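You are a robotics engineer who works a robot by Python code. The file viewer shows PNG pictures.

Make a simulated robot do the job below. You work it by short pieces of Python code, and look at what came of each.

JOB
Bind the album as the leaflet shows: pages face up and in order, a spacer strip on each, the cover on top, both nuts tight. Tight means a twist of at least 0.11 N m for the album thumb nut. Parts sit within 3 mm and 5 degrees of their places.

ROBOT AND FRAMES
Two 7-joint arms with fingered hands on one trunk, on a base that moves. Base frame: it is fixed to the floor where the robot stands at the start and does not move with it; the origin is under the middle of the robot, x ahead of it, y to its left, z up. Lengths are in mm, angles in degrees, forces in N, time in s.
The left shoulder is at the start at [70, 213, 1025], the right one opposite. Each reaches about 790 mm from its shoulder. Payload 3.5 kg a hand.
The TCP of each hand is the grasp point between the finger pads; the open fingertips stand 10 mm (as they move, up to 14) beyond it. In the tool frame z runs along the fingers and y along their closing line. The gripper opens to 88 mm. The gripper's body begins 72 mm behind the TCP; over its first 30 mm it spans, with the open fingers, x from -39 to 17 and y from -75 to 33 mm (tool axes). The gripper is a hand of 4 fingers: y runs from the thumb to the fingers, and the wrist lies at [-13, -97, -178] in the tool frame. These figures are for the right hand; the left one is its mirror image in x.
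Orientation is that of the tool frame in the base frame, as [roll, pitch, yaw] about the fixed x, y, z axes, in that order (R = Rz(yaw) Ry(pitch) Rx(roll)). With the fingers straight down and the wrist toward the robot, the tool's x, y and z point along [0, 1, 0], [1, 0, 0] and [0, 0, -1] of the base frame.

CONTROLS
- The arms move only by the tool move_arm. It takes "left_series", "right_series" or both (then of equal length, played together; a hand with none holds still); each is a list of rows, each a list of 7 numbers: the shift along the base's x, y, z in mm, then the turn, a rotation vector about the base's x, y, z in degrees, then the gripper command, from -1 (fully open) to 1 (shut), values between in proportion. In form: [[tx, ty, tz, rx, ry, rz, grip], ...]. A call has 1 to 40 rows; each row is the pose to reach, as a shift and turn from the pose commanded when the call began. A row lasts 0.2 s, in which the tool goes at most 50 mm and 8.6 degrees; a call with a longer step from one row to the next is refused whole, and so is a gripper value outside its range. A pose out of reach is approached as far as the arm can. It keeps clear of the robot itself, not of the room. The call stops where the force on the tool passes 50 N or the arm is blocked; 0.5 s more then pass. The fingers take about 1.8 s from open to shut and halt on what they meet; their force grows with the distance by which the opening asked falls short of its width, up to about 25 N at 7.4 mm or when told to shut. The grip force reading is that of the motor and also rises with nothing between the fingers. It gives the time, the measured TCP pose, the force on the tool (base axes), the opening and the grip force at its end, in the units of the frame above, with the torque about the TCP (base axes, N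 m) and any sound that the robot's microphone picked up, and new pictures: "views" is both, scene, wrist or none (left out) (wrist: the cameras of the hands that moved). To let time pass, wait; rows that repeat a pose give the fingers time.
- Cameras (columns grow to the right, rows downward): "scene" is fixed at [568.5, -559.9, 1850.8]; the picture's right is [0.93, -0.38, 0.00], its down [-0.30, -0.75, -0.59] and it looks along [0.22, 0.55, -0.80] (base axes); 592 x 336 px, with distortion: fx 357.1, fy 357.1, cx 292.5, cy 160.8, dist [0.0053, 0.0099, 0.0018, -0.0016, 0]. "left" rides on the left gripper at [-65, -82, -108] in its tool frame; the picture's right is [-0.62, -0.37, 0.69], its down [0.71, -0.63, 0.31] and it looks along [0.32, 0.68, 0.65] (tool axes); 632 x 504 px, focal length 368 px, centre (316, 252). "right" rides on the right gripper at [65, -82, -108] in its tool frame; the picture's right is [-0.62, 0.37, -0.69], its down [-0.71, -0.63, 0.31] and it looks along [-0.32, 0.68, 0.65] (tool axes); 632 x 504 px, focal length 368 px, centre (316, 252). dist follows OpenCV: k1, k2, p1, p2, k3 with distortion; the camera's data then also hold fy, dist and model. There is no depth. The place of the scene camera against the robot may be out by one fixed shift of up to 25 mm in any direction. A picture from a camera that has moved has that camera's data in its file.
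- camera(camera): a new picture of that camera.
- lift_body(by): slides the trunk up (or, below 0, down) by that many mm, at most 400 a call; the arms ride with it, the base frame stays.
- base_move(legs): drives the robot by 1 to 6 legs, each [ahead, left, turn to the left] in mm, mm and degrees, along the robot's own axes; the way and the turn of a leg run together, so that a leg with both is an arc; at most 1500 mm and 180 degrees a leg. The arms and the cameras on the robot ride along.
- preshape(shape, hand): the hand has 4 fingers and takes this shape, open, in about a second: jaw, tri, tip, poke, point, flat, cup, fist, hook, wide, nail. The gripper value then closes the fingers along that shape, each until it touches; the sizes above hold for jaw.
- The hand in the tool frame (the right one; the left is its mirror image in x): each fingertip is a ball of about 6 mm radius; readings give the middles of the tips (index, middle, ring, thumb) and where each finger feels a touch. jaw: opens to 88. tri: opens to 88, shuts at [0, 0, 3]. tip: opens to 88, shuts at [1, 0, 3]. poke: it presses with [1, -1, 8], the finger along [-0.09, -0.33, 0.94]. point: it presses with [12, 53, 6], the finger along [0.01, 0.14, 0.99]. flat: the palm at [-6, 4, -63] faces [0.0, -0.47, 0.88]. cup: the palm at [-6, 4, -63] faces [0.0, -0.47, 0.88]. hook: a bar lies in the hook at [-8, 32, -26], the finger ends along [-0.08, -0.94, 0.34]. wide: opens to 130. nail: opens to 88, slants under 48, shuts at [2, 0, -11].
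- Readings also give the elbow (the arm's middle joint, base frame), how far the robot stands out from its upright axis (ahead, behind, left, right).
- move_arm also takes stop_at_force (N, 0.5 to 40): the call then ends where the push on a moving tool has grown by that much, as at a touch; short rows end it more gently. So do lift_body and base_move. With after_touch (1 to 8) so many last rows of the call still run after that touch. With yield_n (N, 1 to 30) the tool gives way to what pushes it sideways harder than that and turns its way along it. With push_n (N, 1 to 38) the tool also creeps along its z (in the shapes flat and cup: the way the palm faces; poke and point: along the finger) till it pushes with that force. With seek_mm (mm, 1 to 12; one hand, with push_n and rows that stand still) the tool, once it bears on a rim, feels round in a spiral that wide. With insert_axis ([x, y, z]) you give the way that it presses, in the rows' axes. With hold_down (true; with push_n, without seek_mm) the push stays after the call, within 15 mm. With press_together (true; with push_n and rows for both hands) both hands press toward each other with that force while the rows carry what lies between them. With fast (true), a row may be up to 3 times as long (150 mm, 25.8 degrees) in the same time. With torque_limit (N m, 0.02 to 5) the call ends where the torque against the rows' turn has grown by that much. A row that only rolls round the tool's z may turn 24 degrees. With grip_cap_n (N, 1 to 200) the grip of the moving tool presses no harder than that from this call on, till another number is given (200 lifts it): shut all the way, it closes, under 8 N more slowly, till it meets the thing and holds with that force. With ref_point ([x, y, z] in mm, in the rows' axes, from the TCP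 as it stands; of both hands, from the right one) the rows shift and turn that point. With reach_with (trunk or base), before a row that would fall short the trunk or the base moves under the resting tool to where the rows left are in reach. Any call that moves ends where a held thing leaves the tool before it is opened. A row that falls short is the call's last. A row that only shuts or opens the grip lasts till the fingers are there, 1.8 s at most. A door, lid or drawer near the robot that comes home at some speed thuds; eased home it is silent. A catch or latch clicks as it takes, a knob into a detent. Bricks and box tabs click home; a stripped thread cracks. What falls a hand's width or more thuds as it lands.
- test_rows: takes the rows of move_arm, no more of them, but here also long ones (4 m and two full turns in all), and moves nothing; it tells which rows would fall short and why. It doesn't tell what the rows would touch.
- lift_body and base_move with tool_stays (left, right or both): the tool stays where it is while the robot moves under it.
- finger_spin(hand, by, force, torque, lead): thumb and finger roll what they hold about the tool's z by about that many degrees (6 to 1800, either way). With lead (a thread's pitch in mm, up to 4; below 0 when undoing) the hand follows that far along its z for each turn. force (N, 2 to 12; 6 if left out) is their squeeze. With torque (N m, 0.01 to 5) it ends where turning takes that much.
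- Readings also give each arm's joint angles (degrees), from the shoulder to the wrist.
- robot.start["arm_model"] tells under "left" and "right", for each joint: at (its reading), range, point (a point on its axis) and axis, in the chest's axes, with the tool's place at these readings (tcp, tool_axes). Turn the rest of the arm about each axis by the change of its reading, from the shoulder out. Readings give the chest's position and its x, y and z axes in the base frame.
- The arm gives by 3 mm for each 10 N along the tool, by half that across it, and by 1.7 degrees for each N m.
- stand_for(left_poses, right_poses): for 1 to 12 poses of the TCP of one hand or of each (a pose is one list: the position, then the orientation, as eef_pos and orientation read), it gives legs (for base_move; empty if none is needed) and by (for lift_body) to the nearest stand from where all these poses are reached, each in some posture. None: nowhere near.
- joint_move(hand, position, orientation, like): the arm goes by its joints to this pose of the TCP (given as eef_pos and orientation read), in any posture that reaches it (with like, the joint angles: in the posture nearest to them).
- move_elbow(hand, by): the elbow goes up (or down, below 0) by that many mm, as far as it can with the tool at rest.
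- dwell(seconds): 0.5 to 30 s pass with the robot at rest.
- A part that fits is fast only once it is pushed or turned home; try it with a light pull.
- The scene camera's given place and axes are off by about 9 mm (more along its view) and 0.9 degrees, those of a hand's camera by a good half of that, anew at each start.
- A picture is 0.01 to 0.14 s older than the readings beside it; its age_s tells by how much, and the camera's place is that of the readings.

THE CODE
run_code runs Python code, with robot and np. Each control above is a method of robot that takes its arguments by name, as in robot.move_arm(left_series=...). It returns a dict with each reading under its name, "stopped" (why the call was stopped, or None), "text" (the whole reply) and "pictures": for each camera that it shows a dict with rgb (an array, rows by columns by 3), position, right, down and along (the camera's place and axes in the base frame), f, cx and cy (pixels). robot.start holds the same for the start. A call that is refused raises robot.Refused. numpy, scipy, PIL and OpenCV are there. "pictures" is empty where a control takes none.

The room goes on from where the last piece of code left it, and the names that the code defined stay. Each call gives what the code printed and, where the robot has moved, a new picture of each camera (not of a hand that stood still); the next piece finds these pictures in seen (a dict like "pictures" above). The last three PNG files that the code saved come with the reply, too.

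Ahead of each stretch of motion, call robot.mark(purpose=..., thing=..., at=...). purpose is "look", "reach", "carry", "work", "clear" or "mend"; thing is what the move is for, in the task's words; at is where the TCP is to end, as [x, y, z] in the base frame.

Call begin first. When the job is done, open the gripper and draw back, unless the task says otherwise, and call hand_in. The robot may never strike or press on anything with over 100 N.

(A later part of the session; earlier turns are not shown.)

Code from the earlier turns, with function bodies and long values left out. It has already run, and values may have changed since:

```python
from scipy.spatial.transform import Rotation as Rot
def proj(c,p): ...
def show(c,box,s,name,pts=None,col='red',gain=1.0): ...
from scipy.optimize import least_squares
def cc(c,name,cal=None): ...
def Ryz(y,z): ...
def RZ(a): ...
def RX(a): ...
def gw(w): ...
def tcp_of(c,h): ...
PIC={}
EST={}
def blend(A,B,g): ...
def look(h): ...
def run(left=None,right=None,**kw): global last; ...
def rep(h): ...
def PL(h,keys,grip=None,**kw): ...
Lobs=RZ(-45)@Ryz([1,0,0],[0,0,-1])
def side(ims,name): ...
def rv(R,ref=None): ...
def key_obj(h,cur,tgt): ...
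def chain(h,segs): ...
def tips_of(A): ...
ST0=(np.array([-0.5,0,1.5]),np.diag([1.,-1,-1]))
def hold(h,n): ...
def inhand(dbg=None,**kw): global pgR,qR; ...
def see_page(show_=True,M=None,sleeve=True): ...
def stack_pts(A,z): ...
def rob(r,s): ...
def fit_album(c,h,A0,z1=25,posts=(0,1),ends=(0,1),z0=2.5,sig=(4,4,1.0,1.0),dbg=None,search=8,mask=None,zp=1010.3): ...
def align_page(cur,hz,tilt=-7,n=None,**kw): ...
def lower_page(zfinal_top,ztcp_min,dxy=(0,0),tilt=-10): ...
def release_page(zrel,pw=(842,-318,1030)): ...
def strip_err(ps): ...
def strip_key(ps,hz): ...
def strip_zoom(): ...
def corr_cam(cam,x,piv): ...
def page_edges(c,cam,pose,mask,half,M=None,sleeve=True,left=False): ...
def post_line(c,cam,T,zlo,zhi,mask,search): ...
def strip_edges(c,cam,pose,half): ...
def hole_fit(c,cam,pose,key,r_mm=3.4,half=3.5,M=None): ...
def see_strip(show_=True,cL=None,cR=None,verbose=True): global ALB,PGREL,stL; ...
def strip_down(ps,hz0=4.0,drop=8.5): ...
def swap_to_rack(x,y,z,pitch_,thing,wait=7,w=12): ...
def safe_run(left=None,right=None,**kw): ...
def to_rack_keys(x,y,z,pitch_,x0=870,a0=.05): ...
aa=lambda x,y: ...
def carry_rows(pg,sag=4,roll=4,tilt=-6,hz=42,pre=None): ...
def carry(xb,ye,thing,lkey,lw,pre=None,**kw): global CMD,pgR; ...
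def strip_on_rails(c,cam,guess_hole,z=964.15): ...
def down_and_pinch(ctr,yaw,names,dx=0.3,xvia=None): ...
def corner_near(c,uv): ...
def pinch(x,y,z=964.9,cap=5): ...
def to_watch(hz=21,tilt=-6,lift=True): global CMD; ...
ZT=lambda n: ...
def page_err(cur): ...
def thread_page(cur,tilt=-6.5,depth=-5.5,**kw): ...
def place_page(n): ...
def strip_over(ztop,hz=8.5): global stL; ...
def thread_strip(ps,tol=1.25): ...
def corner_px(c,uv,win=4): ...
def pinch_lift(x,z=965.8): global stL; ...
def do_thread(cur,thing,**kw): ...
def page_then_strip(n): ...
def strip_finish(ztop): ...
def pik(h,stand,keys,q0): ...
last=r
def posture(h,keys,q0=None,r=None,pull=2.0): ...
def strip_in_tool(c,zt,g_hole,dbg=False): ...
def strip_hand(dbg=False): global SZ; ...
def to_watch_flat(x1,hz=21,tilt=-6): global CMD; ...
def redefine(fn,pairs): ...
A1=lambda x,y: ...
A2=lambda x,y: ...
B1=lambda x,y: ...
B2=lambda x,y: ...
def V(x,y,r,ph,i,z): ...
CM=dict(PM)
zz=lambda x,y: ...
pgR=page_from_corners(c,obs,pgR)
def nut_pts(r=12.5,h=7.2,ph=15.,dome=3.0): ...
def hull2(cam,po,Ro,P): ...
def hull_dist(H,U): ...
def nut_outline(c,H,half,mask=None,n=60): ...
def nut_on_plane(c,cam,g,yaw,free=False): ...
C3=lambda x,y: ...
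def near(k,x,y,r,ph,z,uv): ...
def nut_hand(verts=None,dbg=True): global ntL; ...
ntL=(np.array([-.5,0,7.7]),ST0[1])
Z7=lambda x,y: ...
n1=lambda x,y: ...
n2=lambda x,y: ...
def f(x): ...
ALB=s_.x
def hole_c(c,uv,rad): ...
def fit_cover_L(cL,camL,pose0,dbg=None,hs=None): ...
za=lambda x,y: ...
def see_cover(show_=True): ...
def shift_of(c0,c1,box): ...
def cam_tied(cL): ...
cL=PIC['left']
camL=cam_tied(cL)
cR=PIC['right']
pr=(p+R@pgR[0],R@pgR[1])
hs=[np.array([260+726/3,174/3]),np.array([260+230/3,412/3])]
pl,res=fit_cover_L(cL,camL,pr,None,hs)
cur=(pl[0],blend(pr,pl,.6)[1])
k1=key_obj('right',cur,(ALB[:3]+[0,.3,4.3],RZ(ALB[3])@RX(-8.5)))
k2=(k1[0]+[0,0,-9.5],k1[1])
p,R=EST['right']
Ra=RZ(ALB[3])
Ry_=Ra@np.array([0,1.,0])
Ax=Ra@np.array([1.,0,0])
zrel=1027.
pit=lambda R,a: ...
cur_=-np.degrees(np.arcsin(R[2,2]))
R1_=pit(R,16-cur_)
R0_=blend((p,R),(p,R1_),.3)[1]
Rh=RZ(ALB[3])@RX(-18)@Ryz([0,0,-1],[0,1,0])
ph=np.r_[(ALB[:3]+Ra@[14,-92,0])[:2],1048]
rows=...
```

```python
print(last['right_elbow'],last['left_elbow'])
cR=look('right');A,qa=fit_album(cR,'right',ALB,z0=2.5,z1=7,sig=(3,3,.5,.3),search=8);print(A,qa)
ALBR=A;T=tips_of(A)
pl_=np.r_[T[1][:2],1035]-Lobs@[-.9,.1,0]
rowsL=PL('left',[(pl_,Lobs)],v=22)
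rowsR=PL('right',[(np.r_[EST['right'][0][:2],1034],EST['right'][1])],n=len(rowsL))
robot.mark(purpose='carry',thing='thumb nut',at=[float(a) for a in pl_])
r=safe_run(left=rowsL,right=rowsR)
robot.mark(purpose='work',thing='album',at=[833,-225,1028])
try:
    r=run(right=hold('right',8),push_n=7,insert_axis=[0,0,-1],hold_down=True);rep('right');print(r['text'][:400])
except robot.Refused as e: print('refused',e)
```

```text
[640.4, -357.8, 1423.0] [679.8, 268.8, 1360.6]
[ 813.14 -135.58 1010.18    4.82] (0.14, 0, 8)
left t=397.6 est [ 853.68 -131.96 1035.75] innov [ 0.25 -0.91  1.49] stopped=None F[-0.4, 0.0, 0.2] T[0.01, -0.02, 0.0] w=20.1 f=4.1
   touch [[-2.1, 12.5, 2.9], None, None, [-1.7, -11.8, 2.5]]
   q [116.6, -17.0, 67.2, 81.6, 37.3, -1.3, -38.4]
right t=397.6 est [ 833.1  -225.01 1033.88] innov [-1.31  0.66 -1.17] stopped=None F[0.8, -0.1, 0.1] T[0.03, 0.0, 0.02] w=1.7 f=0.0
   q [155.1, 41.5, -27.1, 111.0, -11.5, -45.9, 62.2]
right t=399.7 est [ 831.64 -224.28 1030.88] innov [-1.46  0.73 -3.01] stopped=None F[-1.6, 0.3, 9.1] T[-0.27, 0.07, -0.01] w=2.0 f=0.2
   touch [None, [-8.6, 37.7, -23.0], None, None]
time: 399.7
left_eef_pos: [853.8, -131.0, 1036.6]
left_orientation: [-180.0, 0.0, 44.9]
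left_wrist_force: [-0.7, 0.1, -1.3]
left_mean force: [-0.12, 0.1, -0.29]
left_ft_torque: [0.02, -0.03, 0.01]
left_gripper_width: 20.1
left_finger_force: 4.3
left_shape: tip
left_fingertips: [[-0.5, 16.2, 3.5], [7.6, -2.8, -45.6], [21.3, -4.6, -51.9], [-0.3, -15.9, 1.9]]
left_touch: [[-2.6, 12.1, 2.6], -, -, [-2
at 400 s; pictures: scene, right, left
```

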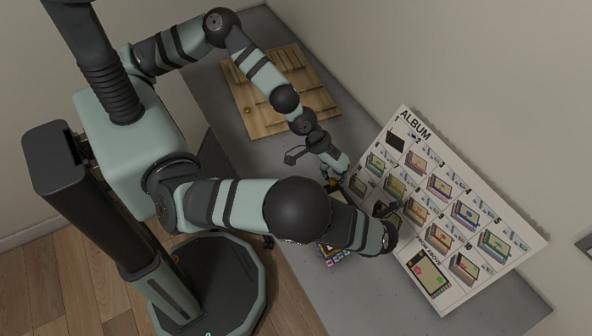

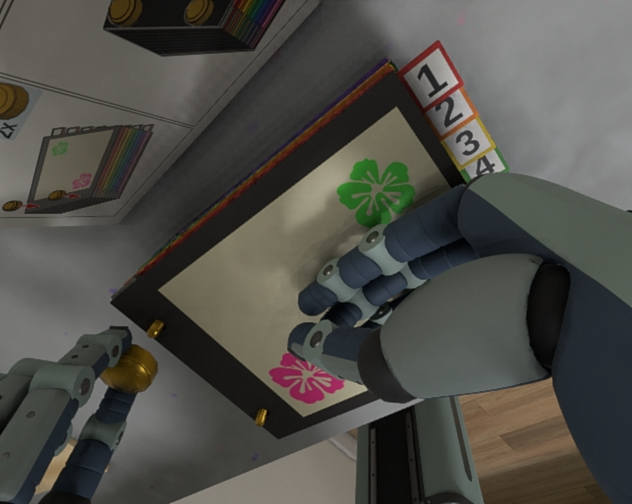

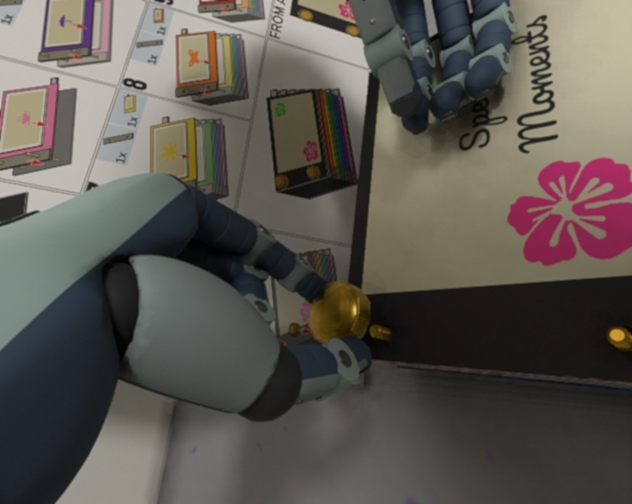

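```python
cL=look('left');cR=look('right');camL=cc(cL,'left');camR=cc(cR,'right')
side([show(cL,(300,270,400,360),8,None,gain=1.9),show(cR,(90,305,180,405),8,None,gain=1.9)],'a.png')
side([show(cL,(592,315,632,365),12,None,gain=1.9),show(cR,(240,395,290,445),12,None,gain=1.9)],'b.png')
```

```text
at 400 s; pictures: a.png, b.png
```

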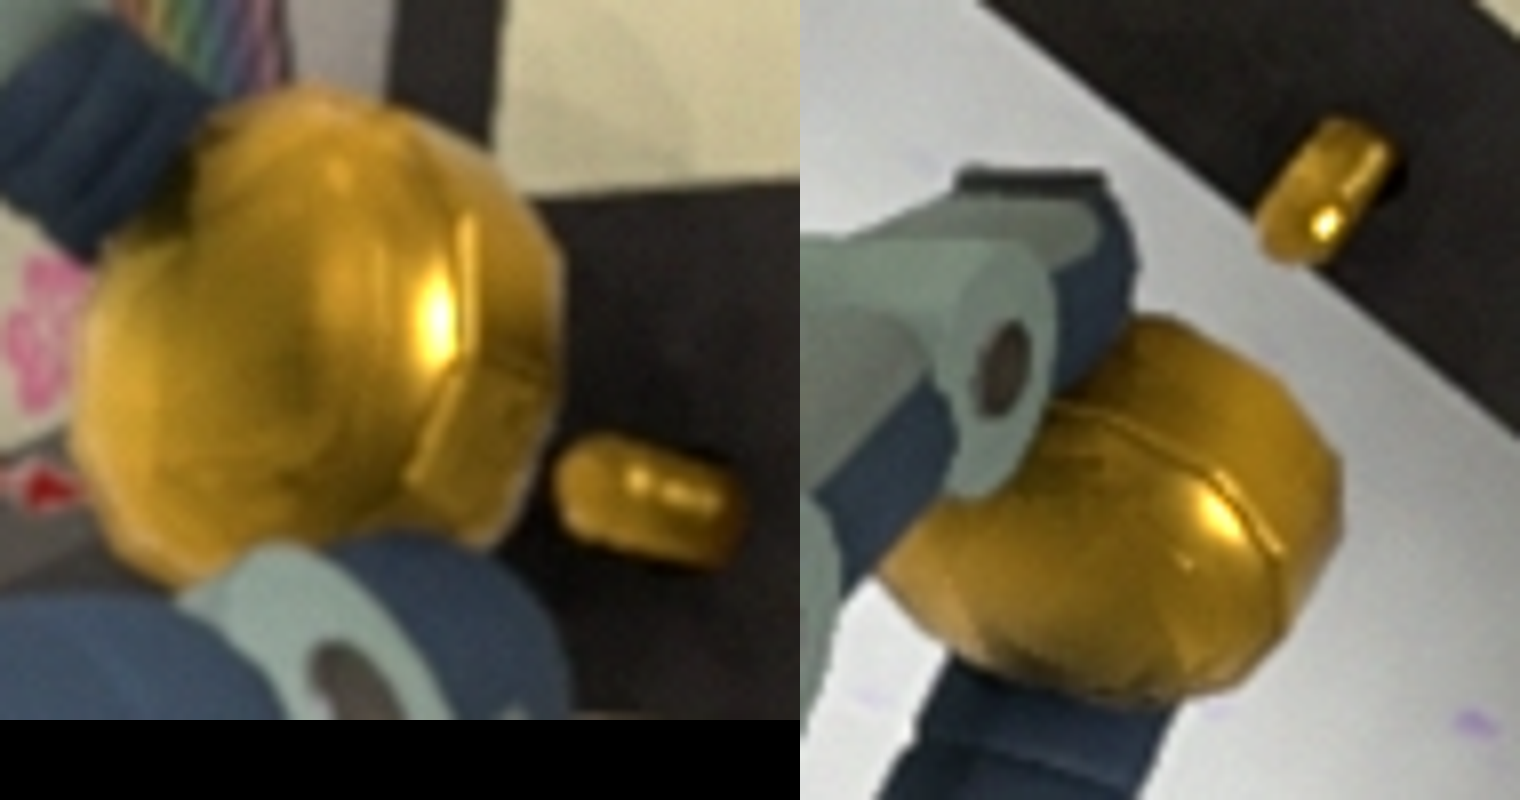

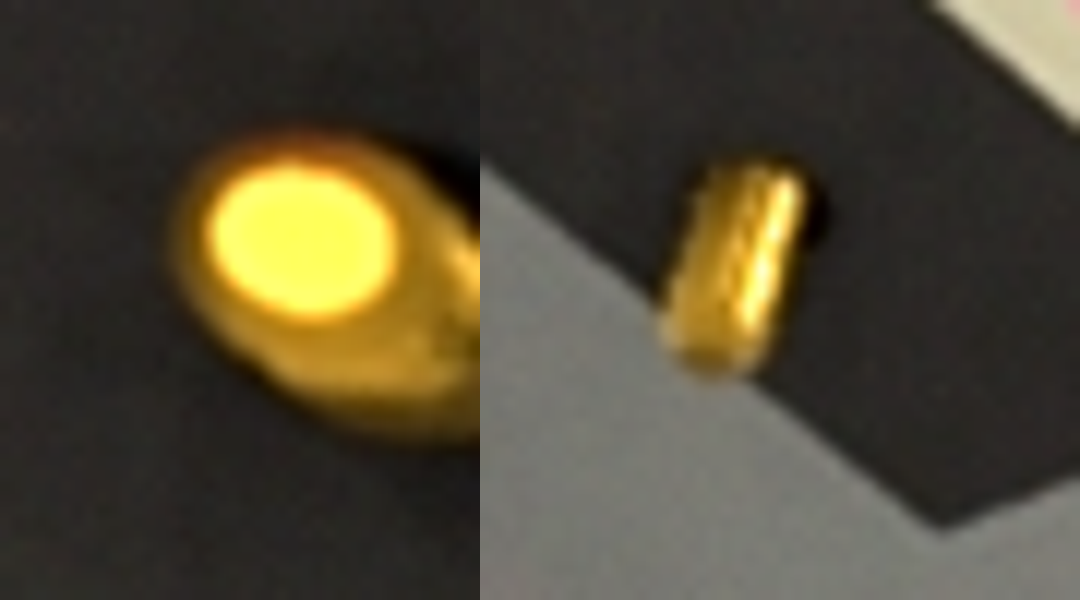

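```python
def see_nut(i,postL,postR,vL=(),vR=(),maskR=None,dbg=True,cL=None,cR=None):
    """postL/postR: (post index, depth under the tip, pixel)"""
    global ntL,ALB,NR
    cL=cL or look('left');cR=cR or look('right');camL=cc(cL,'left');cam0=cc(cR,'right');p,R=tcp_of(cL,'left');A0=ALB.copy();A0[2]=1010.3
    def un(x):
        camR=dict(cam0);camR['position']=cam0['position']+x[:3];A=A0+x[3:7]
        return camR,A,(p+R@(ntL[0]+x[7:10]),R@ntL[1]@Rot.from_rotvec(np.radians(x[10:13])).as_matrix()),nut_pts(NR+x[13],7.2,15.,2.0)
    x=np.zeros(14);UL=UR=None
    for it,half in enumerate((0,5,2.5,2)):
        camR,A,nt,P=un(x)
        if it:
            UL=nut_outline(cL,hull2(camL,*nt,P),half);UL=UL[~((UL[:,1]>333)|((UL[:,0]<330)&(UL[:,1]<303)))]
            UR=nut_outline(cR,hull2(camR,*nt,P),half)
            if maskR: UR=UR[[not maskR(u) for u in UR]]
        def parts(x):
            camR,A,nt,P=un(x);T=tips_of(A);o={}
            for nm,cm,ob in (('pL',camL,postL),('pR',camR,postR)):
                r=[]
                for j,z,uv in ob:
                    a=proj(cm,T[j]-[0,0,z]);t=proj(cm,T[j]-[0,0,z+5])-a;t/=np.linalg.norm(t);u=uv-a;r+=[(u[0]*t[1]-u[1]*t[0])/.35,u@t/(.6 if z==0 else 1.3)]
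                o[nm]=np.array(r)
            for nm,cm,vs,U in (('L',camL,vL,UL),('R',camR,vR,UR)):
                r=[]
                for uv,z in vs:
                    u=proj(cm,nt[0]+P[12*z:12*z+12]@nt[1].T);r+=list((u-uv)[np.argmin(np.linalg.norm(u-uv,axis=1))]/.5)
                o['v'+nm]=np.array(r)
                if U is not None and len(U): o['o'+nm]=rob(hull_dist(hull2(cm,*nt,P),U),.7)/.6
            return o
        def f(x):
            o_=ntL[0]+x[7:10];rr=rv(ntL[1]@Rot.from_rotvec(np.radians(x[10:13])).as_matrix(),ST0[1])
            return np.concatenate(list(parts(x).values())+[x[:3]/2.5,x[3:7]/[4,4,1.5,.4],(o_-[-.7,.2,7.8])/[2,1,1.5],rr/[3,8,15],[x[13]/.3]])
        x=least_squares(f,x).x
    camR,A,nt,P=un(x);ALB=A;NR+=x[13];ntL=(R.T@(nt[0]-p),R.T@nt[1]);EST['left']=(p,R)
    print('camR shift',x[:3],'album',A,'r',round(NR,2),'| nut in hand',ntL[0],rv(ntL[1],ST0[1]));print('   res',{k:(len(v),round(float(np.sqrt(np.mean(v**2))),2)) for k,v in parts(x).items() if len(v)})
    print('   nut - tip',nt[0]-tips_of(A)[i],'axis',nt[1][:,2])
    if dbg:
        ims=[]
        for c,cm,U in ((cL,camL,UL),(cR,camR,UR)):
            u=proj(cm,nt[0]).astype(int);ims.append(show(c,(u[0]-48,u[1]-55,u[0]+55,u[1]+42),7,None,np.vstack([proj(cm,nt[0]+P[:24]@nt[1].T),proj(cm,np.array([tips_of(A)[i]-[0,0,z] for z in (0,9.2)]))]),gain=1.7))
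        side(ims,'a.png')
    return nt
NR=12.3;ntL=(np.array([-.7,.2,7.8]),ST0[1]);ALB=ALBR.copy()
L8=lambda x,y:np.array([300+x/8,270+y/8]);R8=lambda x,y:np.array([90+(x-800)/8,305+y/8])
postL=[(1,0,L8(583,483)),(1,9.2,L8(712,512)),(0,0,np.array([617.2,335.1]))]
postR=[(1,0,R8(1284,240)),(1,9.2,R8(1360,148)),(0,0,np.array([259.3,424.8])),(0,9.2,np.array([262.9,410.8]))]
vL=[(L8(*u),1) for u in [(305,85),(400,112),(468,215),(468,350),(412,478)]]+[(L8(*u),0) for u in [(490,150),(560,258)]]
vR=[(R8(*u),1) for u in [(1100,410),(1212,468),(1280,556),(1283,635),(1235,688)]]+[(R8(*u),0) for u in [(1165,315),(1272,375),(1340,460),(1342,535)]]
nt=see_nut(1,postL,postR,vL,vR,maskR=lambda u:u[0]<133 and u[1]<378)
```

```text
camR shift [-0.7   0.14 -0.21] album [ 810.81 -135.29 1010.44    4.36] r 12.26 | nut in hand [-2.63  0.29  7.44] [ 0.64 -2.85  0.73]
   res {'pL': (6, 1.3), 'pR': (8, 0.74), 'vL': (14, 8.1), 'oL': (32, 1.93), 'vR': (18, 6.51), 'oR': (29, 1.78)}
   nut - tip [ 0.87 -2.33 18.96] axis [-0.03 -0.04  1.  ]
at 400 s; pictures: a.png
```

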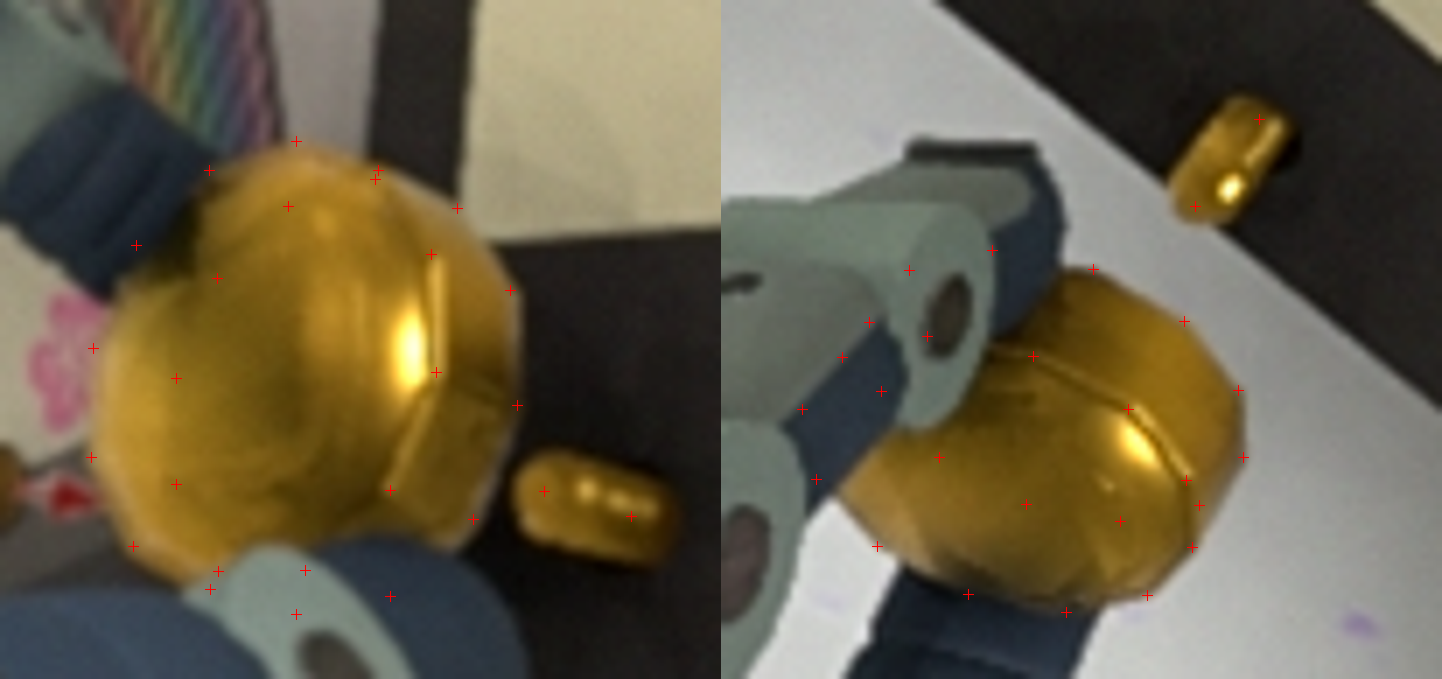

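```python
def nut_key(nt,i,hz):
    z=nt[1][:,2];ax=np.cross(z,[0,0,1.]);Q=Rot.from_rotvec(ax).as_matrix()
    return key_obj('left',nt,(tips_of(ALB)[i]+[0,0,hz],Q@nt[1]))
k=nut_key(nt,1,5.0)
robot.mark(purpose='carry',thing='thumb nut',at=[float(k[0][0]),float(k[0][1]),1016])
r=safe_run(left=PL('left',[k],n=4),stop_at_force=3);print(r['right_wrist_force'])
cL=look('left');cR=look('right')
side([show(cL,(300,270,400,360),8,None,gain=1.9),show(cR,(100,295,190,395),8,None,gain=1.9)],'a.png')
side([show(cL,(582,285,632,345),12,None,gain=1.9),show(cR,(240,395,290,445),12,None,gain=1.9)],'b.png')
```

```text
left t=400.8 est [ 852.66 -129.86 1022.59] innov [ 1.09  0.14 -1.45] stopped=None F[-0.3, 0.3, -0.2] T[0.0, 0.02, -0.03] w=20.1 f=4.0
   touch [[-1.9, 11.7, 3.6], None, None, [-1.8, -11.7, 2.2]]
   q [113.1, -14.8, 67.0, 82.8, 35.4, 0.9, -39.9]
[0.3, 0.3, 7.4]
at 401 s; pictures: scene, left, a.png, b.png
```

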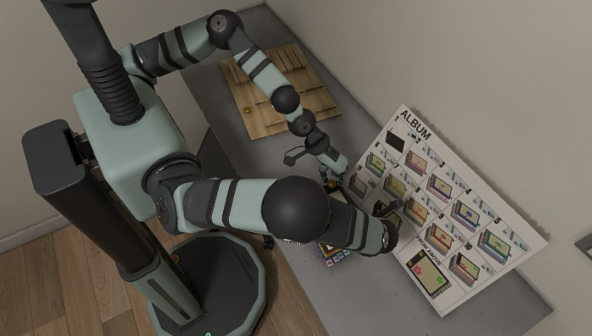

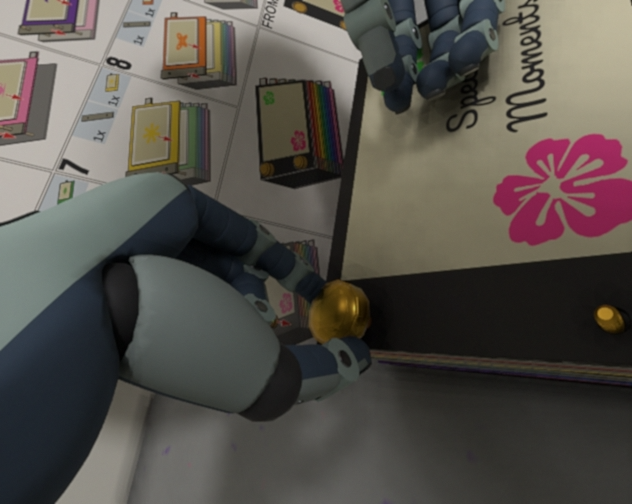

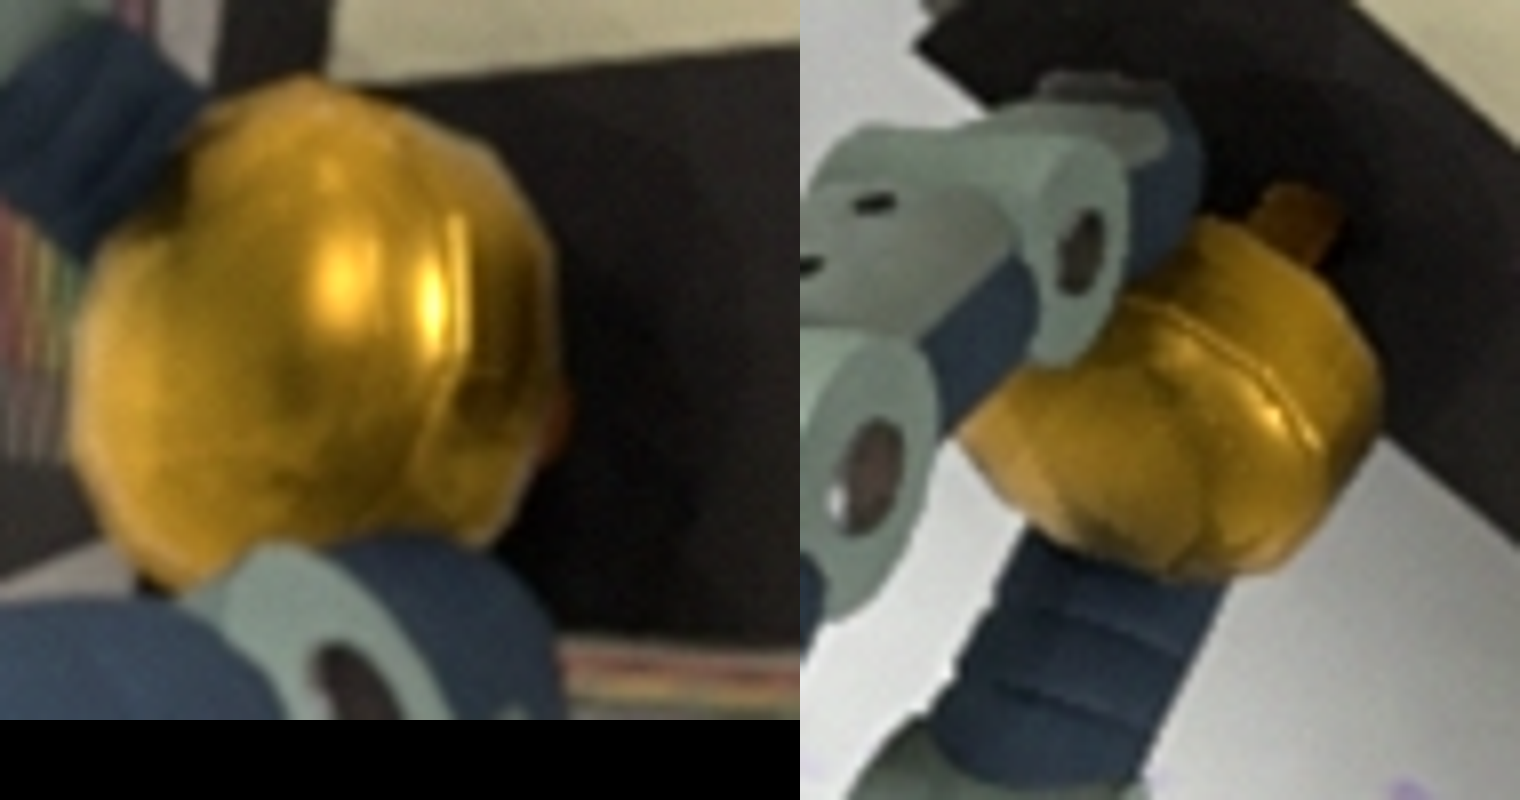

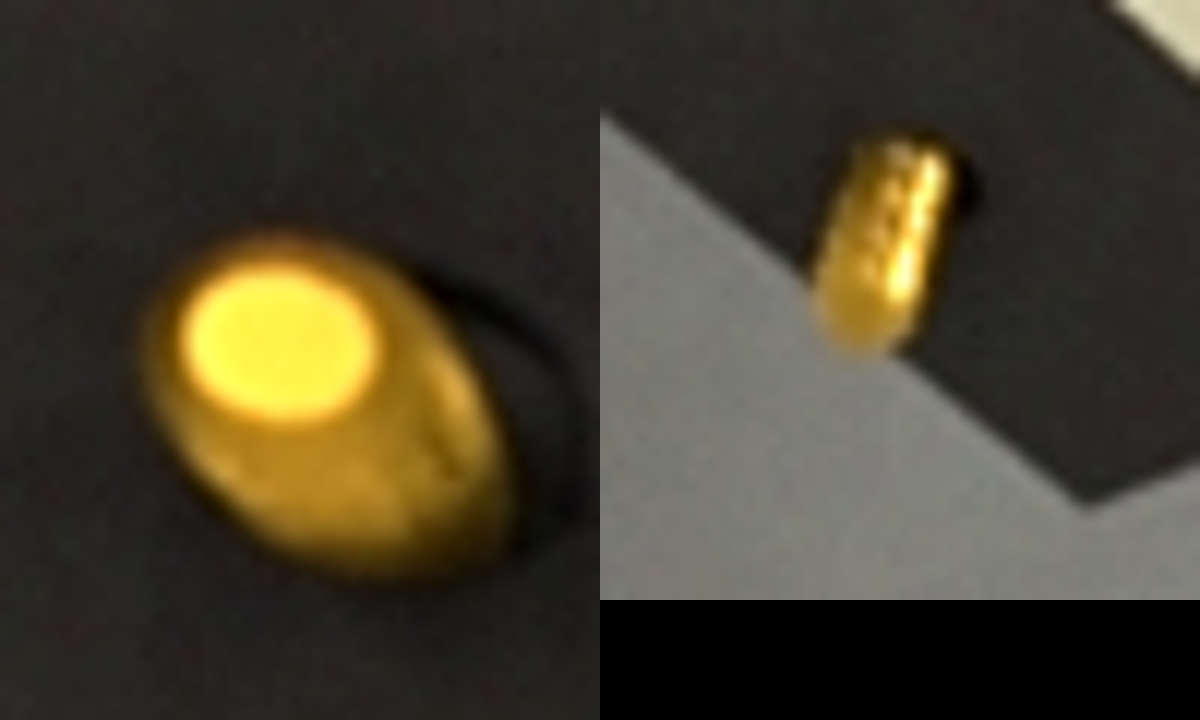

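```python
redefine(see_nut,[("camR,A,nt,P=un(x);ALB=A;","RES=parts(x);camR,A,nt,P=un(x);ALB=A;"),("for k,v in parts(x).items()","for k,v in RES.items()")])
R8=lambda x,y:np.array([100+(x-800)/8,295+y/8])
postL=[(1,9.2,L8(528,415)),(0,0,np.array([605.5,313.4]))]
postR=[(1,9.2,R8(1303,212)),(0,0,np.array([261.8,422.9])),(0,9.2,np.array([265.4,409]))]
vL=[(L8(*u),1) for u in [(303,76),(462,215),(462,350),(410,478)]]+[(L8(*u),0) for u in [(485,145),(555,256)]]
vR=[(R8(*u),1) for u in [(1160,303),(1265,368),(1320,455),(1308,538),(1260,575)]]+[(R8(*u),0) for u in [(1225,218),(1325,285),(1382,370),(1380,440)]]
ntL=(ntL[0],ntL[1]);nt=see_nut(1,postL,postR,vL,vR,maskR=lambda u:u[0]<150 and u[1]<348)
```

```text
camR shift [ 0.57 -0.87 -1.73] album [ 811.66 -136.87 1009.43    4.47] r 12.6 | nut in hand [-2.86  0.87  7.91] [ 0.25  0.71 -1.42]
   res {'pL': (4, 0.26), 'pR': (6, 0.35), 'vL': (12, 1.57), 'oL': (27, 1.36), 'vR': (18, 1.22), 'oR': (31, 1.11)}
   nut - tip [0.63 0.23 3.83] axis [0.03 0.05 1.  ]
at 401 s; pictures: a.png
```

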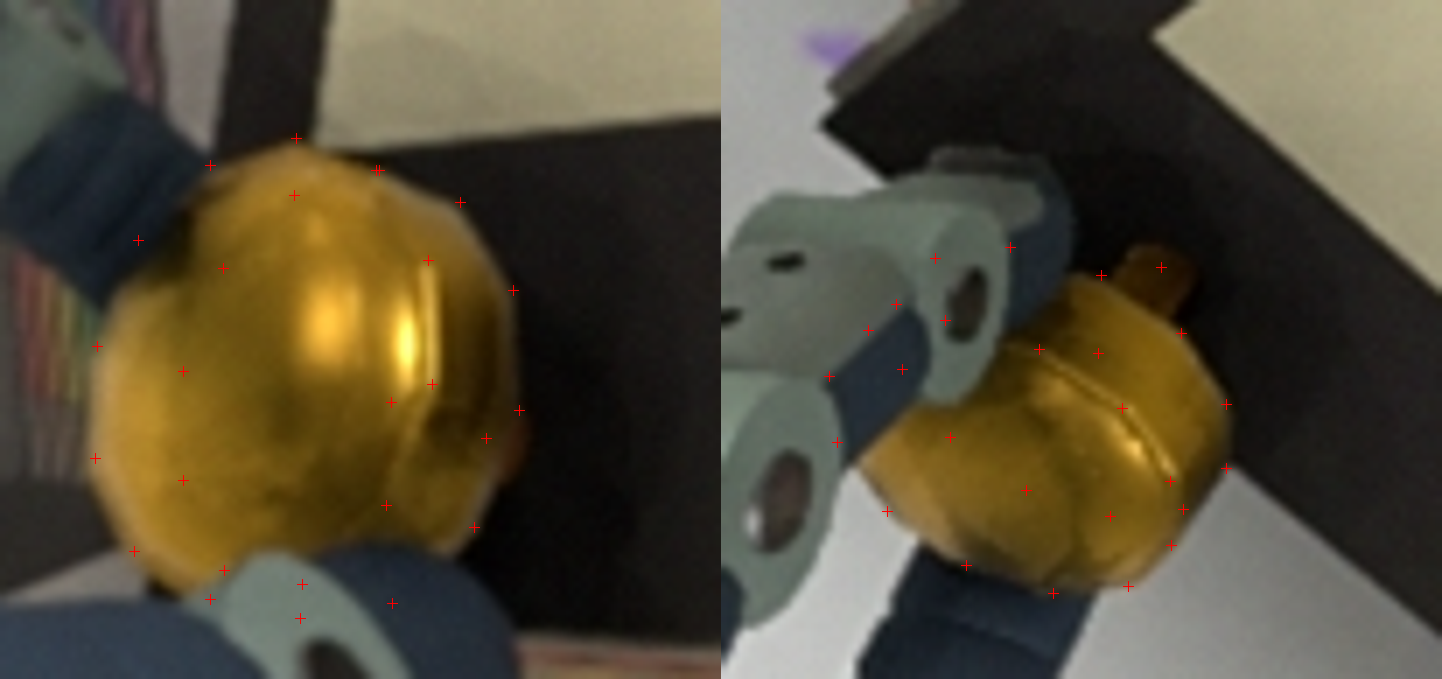

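```python
p,R=EST['left'];Q=Lobs@R.T
k=key_obj('left',nt,(tips_of(ALB)[1]+[0,0,2.5],Q@nt[1]))
r=safe_run(left=PL('left',[k],n=2,ease=False),stop_at_force=3);z0=EST['left'][0][2]
r=run(left=hold('left',6),push_n=3);rep('left');print(r['left_mean force'],r['right_wrist_force'],EST['left'][0][2]-z0)
cL=look('left');cR=look('right')
side([show(cL,(300,270,400,360),8,None,gain=1.9),show(cR,(105,285,195,385),8,None,gain=1.9)],'a.png')
```

```text
left t=401.6 est [ 852.9  -131.07 1019.81] innov [-0.49  0.55 -0.38] stopped=None F[1.2, -0.5, -0.1] T[-0.05, -0.03, -0.01] w=20.0 f=3.2
   touch [[-1.4, 12.2, 3.2], None, None, [-2.1, -11.4, 2.9]]
   q [114.1, -16.7, 66.8, 82.1, 37.3, 1.0, -39.0]
left t=403.3 est [ 853.73 -129.66 1014.15] innov [ 0.83  1.41 -5.66] stopped=None F[1.6, 0.8, 3.1] T[-0.02, 0.03, 0.04] w=20.0 f=7.7
   touch [[-2.2, 12.1, 1.8], None, None, [-1.3, -11.2, 2.5]]
[1.52, -0.11, 1.23] [-0.7, -0.9, 6.4] -5.657365490813163
at 403 s; pictures: scene, left, a.png
```

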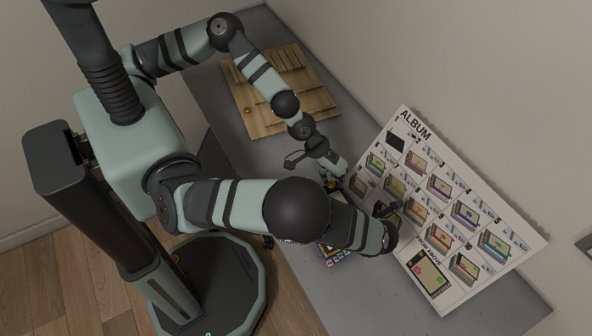

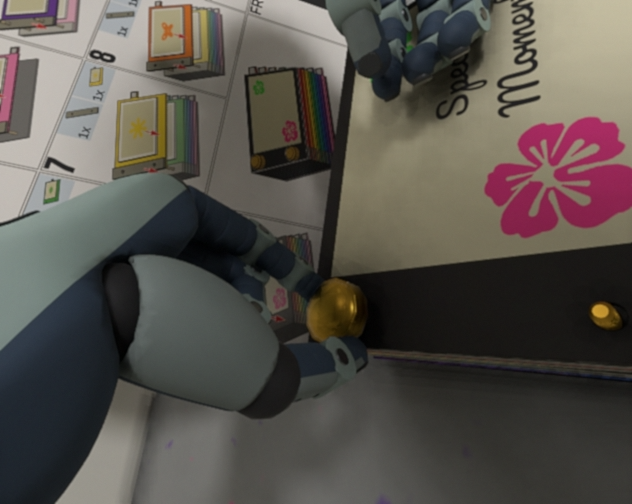

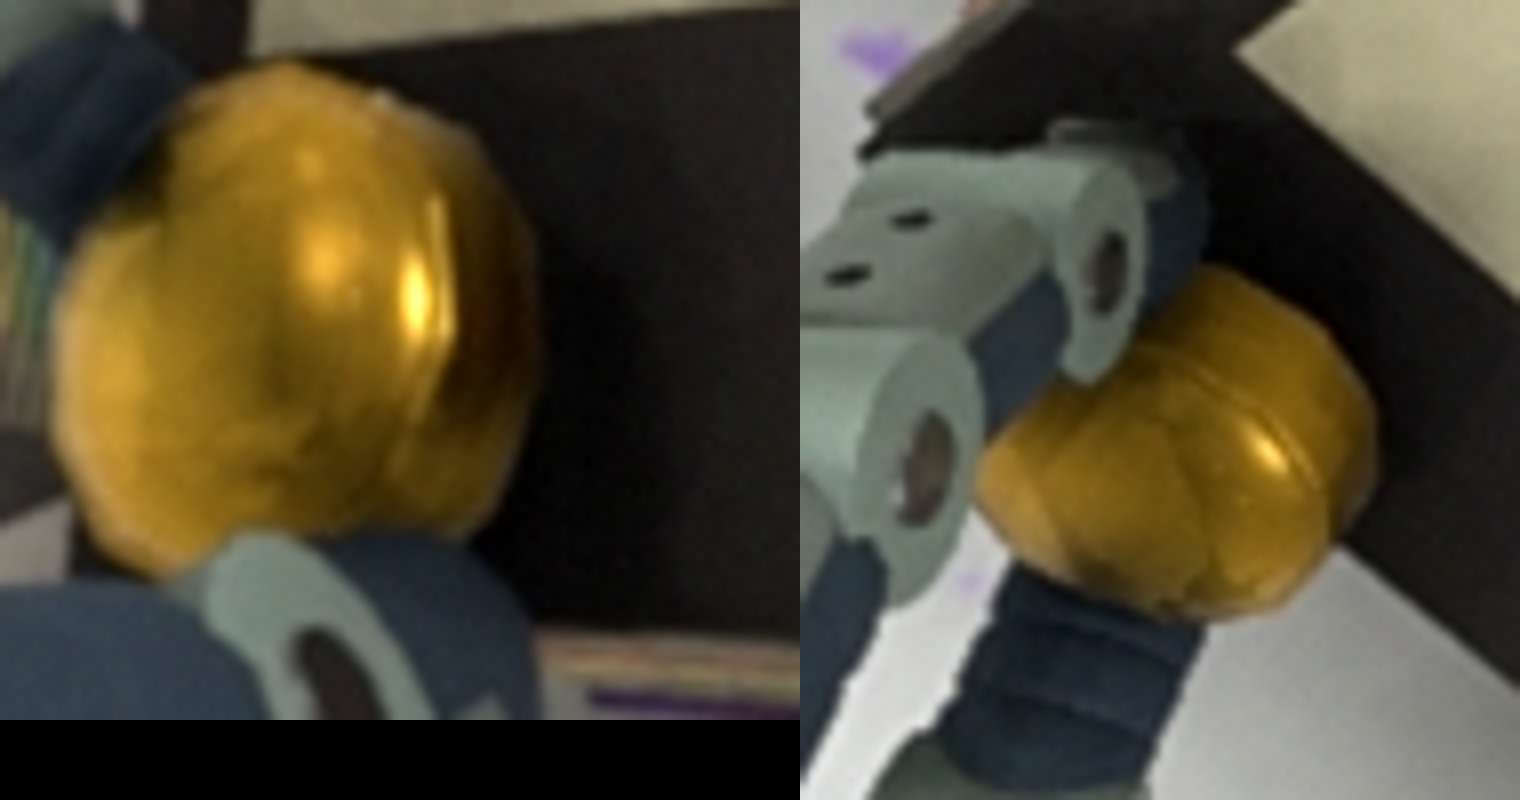

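```python
def gold_blob(c,uv,rad):
    u,v=np.round(uv).astype(int);P=c['rgb'][v-rad:v+rad+1,u-rad:u+rad+1].astype(float)
    m=((P[...,0]-P[...,2])/(P[...,0]+12)>.45)&(P[...,0]>35);ys,xs=np.nonzero(m);return np.array([xs.mean()+.5+u-rad,ys.mean()+.5+v-rad])
side([show(cL,(582,285,632,345),12,None,gain=1.9),show(cR,(240,395,290,445),12,None,gain=1.9)],'b.png')
R8=lambda x,y:np.array([105+(x-800)/8,285+y/8])
postL=[(0,0,np.array([600.3,310.5]))]
postR=[(0,0,np.array([261.8,422.9])),(0,9.2,np.array([265.4,409])),(1,9.2,np.array([163.1,321.5]))]
vL=[(L8(*u),1) for u in [(287,60),(437,198),(447,335)]]+[(L8(*u),0) for u in [(468,125),(535,235)]]
vR=[(R8(*u),1) for u in [(1165,352),(1268,405),(1325,490),(1330,565),(1278,612)]]+[(R8(*u),0) for u in [(1220,265),(1322,325),(1377,412),(1378,480)]]
keepA=ALB.copy();nt=see_nut(1,postL,postR,vL,vR,maskR=lambda u:u[0]<152 and u[1]<340,cL=cL,cR=cR)
print(gold_blob(cR,(263.5,416),14))
```

```text
camR shift [ 0.44  1.52 -1.57] album [ 812.22 -135.75 1008.31    4.44] r 12.83 | nut in hand [-3.18  0.52  5.68] [-1.29  0.49 -0.54]
   res {'pL': (2, 0.17), 'pR': (6, 0.32), 'vL': (10, 1.25), 'oL': (30, 1.14), 'vR': (18, 1.05), 'oR': (32, 1.1)}
   nut - tip [0.05 0.27 0.02] axis [-0.    0.03  1.  ]
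[263.03 417.79]
at 403 s; pictures: b.png, a.png
```

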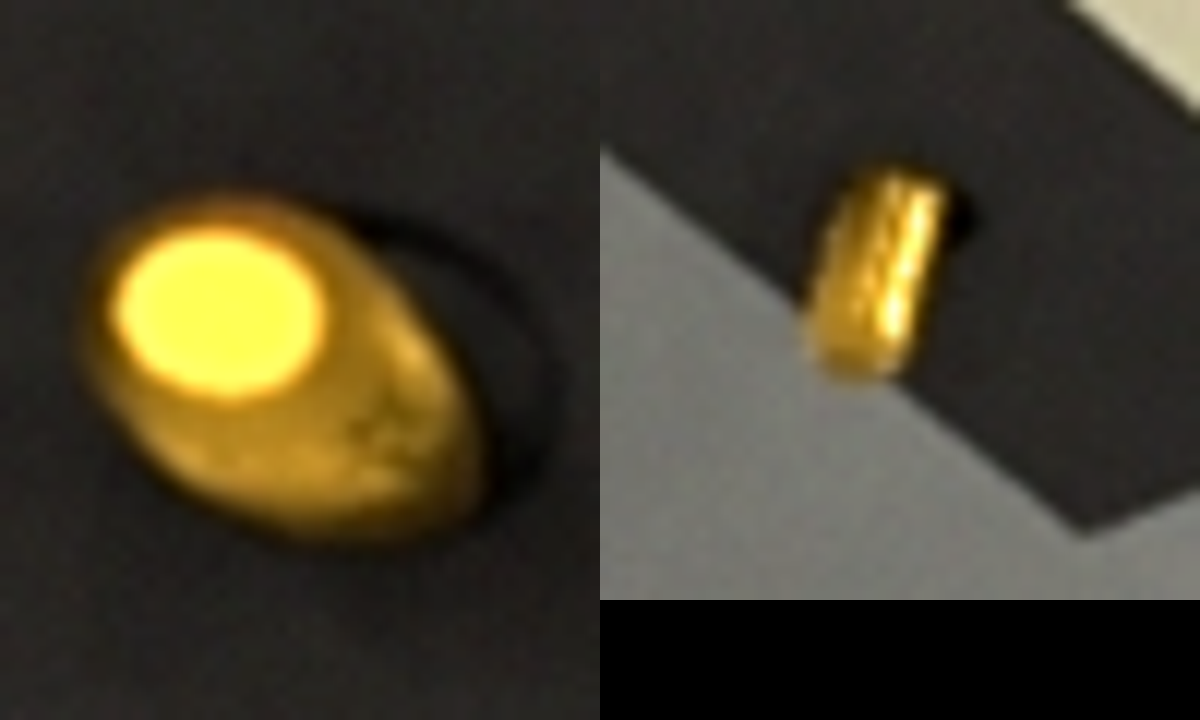

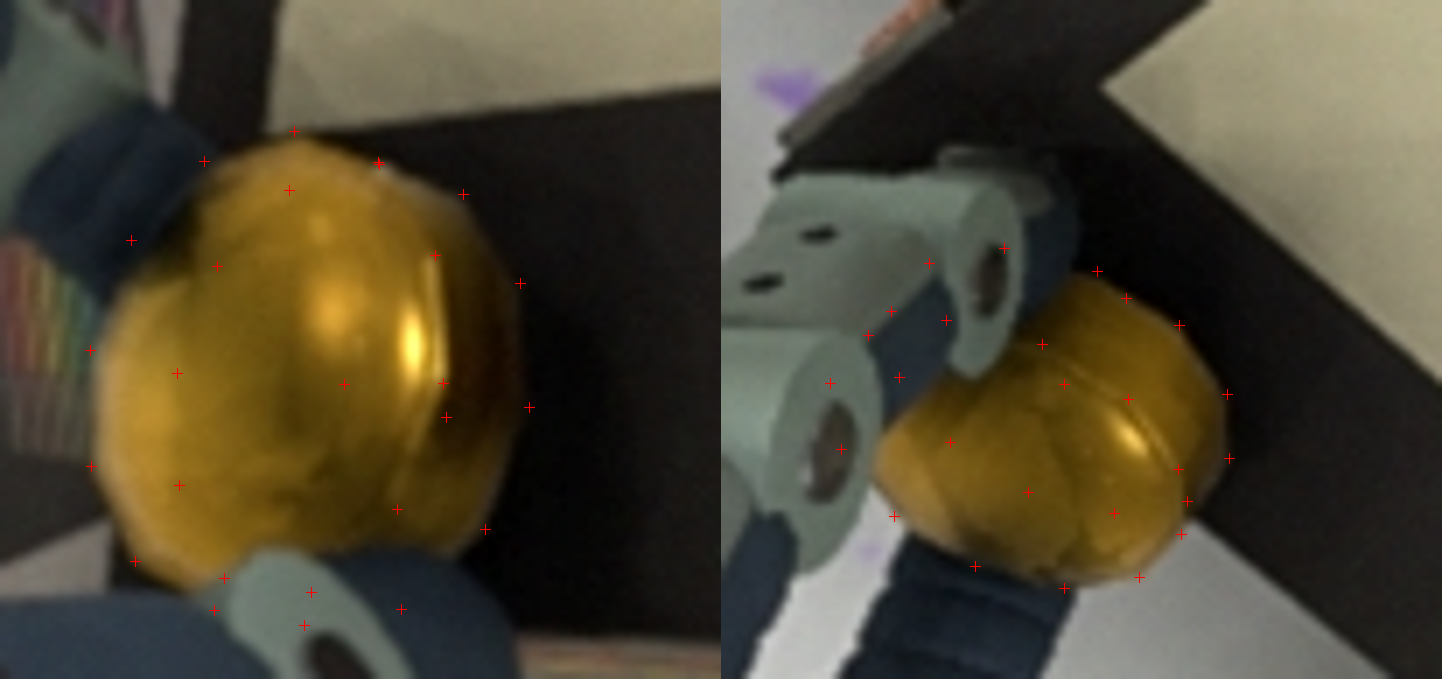

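```python
redefine(see_nut,[("[x[13]/.3]","[(NR+x[13]-12.5)/.05]")])
postR=[(0,0,np.array([261.1,424.8])),(0,9.2,np.array([265,411])),(1,9.2,np.array([161.2,324.3]))]
nt=see_nut(1,postL,postR,vL,vR,maskR=lambda u:u[0]<152 and u[1]<340,cL=cL,cR=cR,dbg=False)
```

```text
camR shift [ 0.24  1.86 -1.63] album [ 812.02 -135.43 1009.61    4.51] r 12.56 | nut in hand [-3.41  0.41  5.51] [-1.22  0.2  -0.36]
   res {'pL': (2, 0.14), 'pR': (6, 0.4), 'vL': (10, 0.98), 'oL': (32, 1.3), 'vR': (18, 1.16), 'oR': (31, 1.02)}
   nut - tip [ 0.02 -0.18 -1.1 ] axis [-0.01  0.02  1.  ]
at 403 s; pictures: none, as the robot has not moved
```

```python
robot.mark(purpose='work',thing='thumb nut',at=[853.5,-130,1010])
r=robot.finger_spin(hand='left',by=360,force=6,torque=0.14,lead=0.8);last=r
print(r['text'])
cL=look('left');cR=look('right')
side([show(cL,(290,260,400,370),7,None,gain=1.9),show(cR,(105,275,205,385),7,None,gain=1.9)],'a.png')
```

```text
time: 423.8
left_eef_pos: [852.6, -129.0, 1013.1]
left_orientation: [-179.9, 0.5, 45.4]
left_wrist_force: [0.2, 0.6, 0.1]
left_ft_torque: [0.0, -0.02, 0.02]
left_gripper_width: 29.9
left_finger_force: 0.2
left_shape: tip
left_fingertips: [[-2.0, 18.7, 2.3], [6.8, -2.7, -41.9], [21.2, -5.6, -48.4], [1.8, -20.4, 1.9]]
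left_joint angles: [113.4, -16.9, 66.2, 81.9, 36.8, 1.5, -39.1]
left_elbow: [689.6, 176.1, 1329.9]
right_eef_pos: [831.7, -223.8, 1031.5]
right_orientation: [-108.2, 0.2, 4.7]
right_wrist_force: [-0.1, -0.4, 7.5]
right_still pressing with: 7
right_ft_torque: [-0.23, 0.04, 0.02]
right_gripper_width: 2.3
right_finger_force: 0.1
right_shape: jaw
right_fingertips: [[5.1, 7.1, 4.6], [-8.3, 8.3, 3.8], [-23.4, 7.0, 0.4], [-0.3, -8.0, 2.4]]
right_touch: [-, [-10.4, 38.8, -23.0], -, -]
right_joint angles: [154.6, 41.3, -26.8, 110.8, -11.4, -45.7, 62.1]
right_elbow: [646.2, -360.5, 1413.7]
trunk travel left (down, up): [-796.0, 44.0]
robot x, y, heading: [387.8, 10.6, 10.8]
stands out: [477.0, 265.0, 277.0, 517.0]
chest position: [390.1, 12.1, 1232.1]
chest axes: [[0.9817, 0.1904, -0.0022], [-0.1904, 0.9817, 0.0017], [0.0025, -0.0012, 1.0]]
fingers rolled: 358.0
strokes: 10
at 424 s; pictures: scene, left, a.png
```

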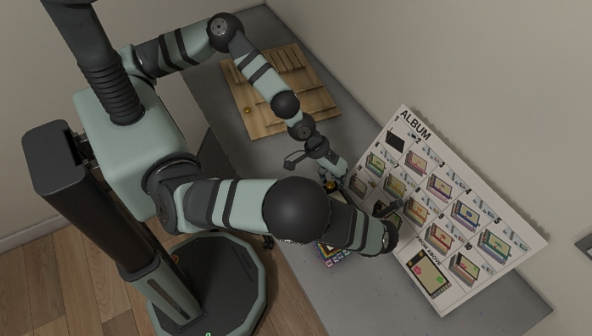

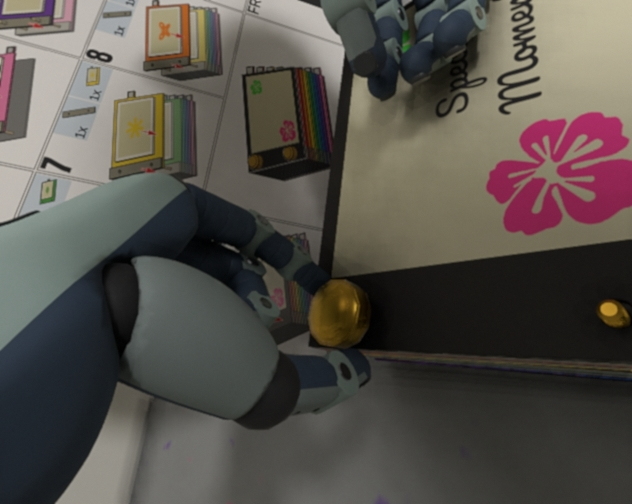

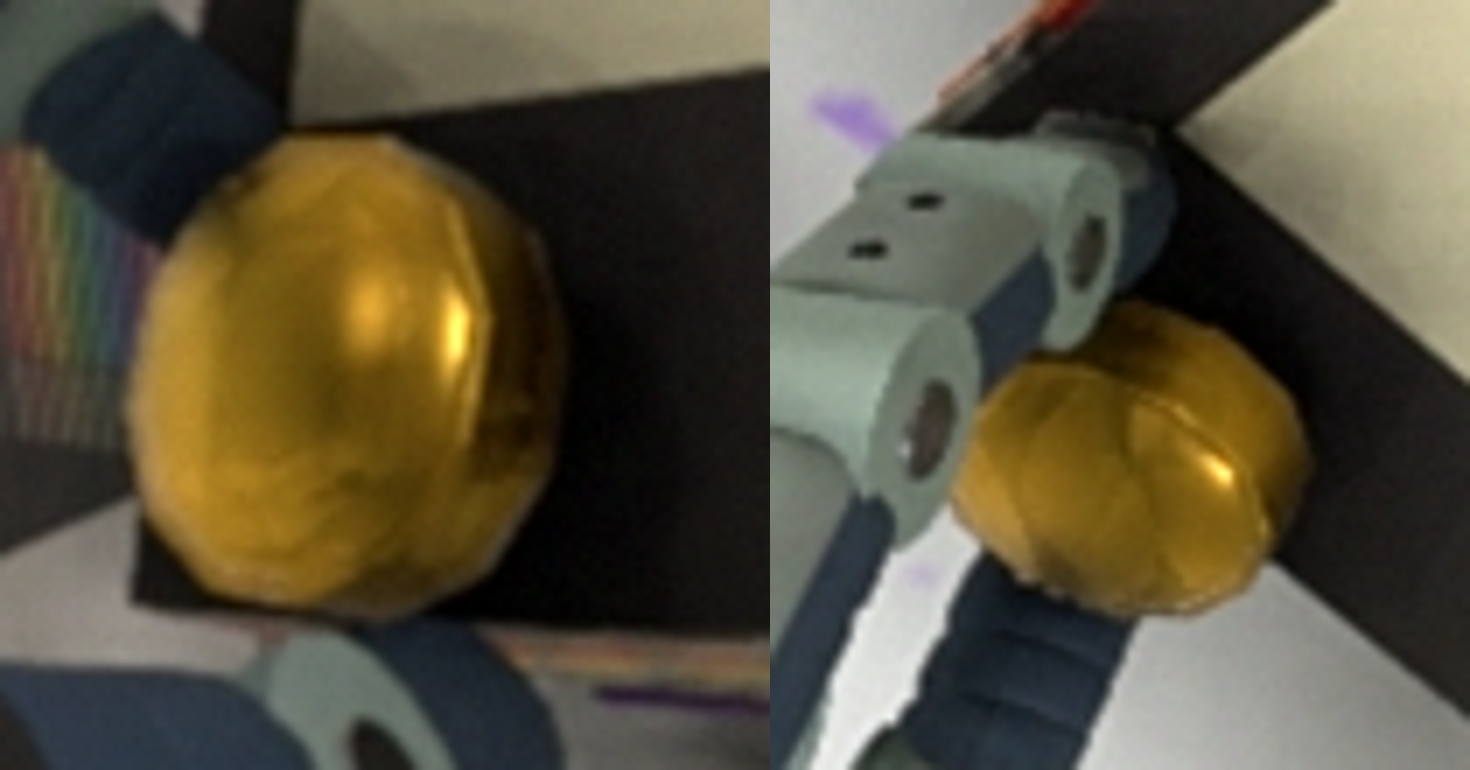

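```python
r=robot.finger_spin(hand='left',by=1080,force=6,torque=0.14,lead=0.7);last=r
print([l for l in r['text'].split('\n') if l.startswith(('time','left_eef','left_wrist','left_ft','left_grip','left_touch','right_wrist','right_still','fingers','strokes','stop','sound','heard')) or ':' not in l],r['stopped'])
cL=look('left');cR=look('right')
side([show(cL,(290,260,400,370),7,None,gain=1.9),show(cR,(105,275,205,385),7,None,gain=1.9)],'a.png')
```

```text
['time: 471.9', 'left_eef_pos: [853.3, -129.3, 1012.2]', 'left_wrist_force: [0.1, -0.1, 1.9]', 'left_ft_torque: [0.03, 0.05, 0.05]', 'left_gripper_width: 22.6', 'left_touch: [-, -, -, [3.1, -23.2, 9.4]]', 'right_wrist_force: [0.6, -2.0, 4.2]', 'right_still pressing with: 7', 'fingers rolled: 1088.0', 'strokes: 23'] None
at 472 s; pictures: scene, right, left, a.png
```

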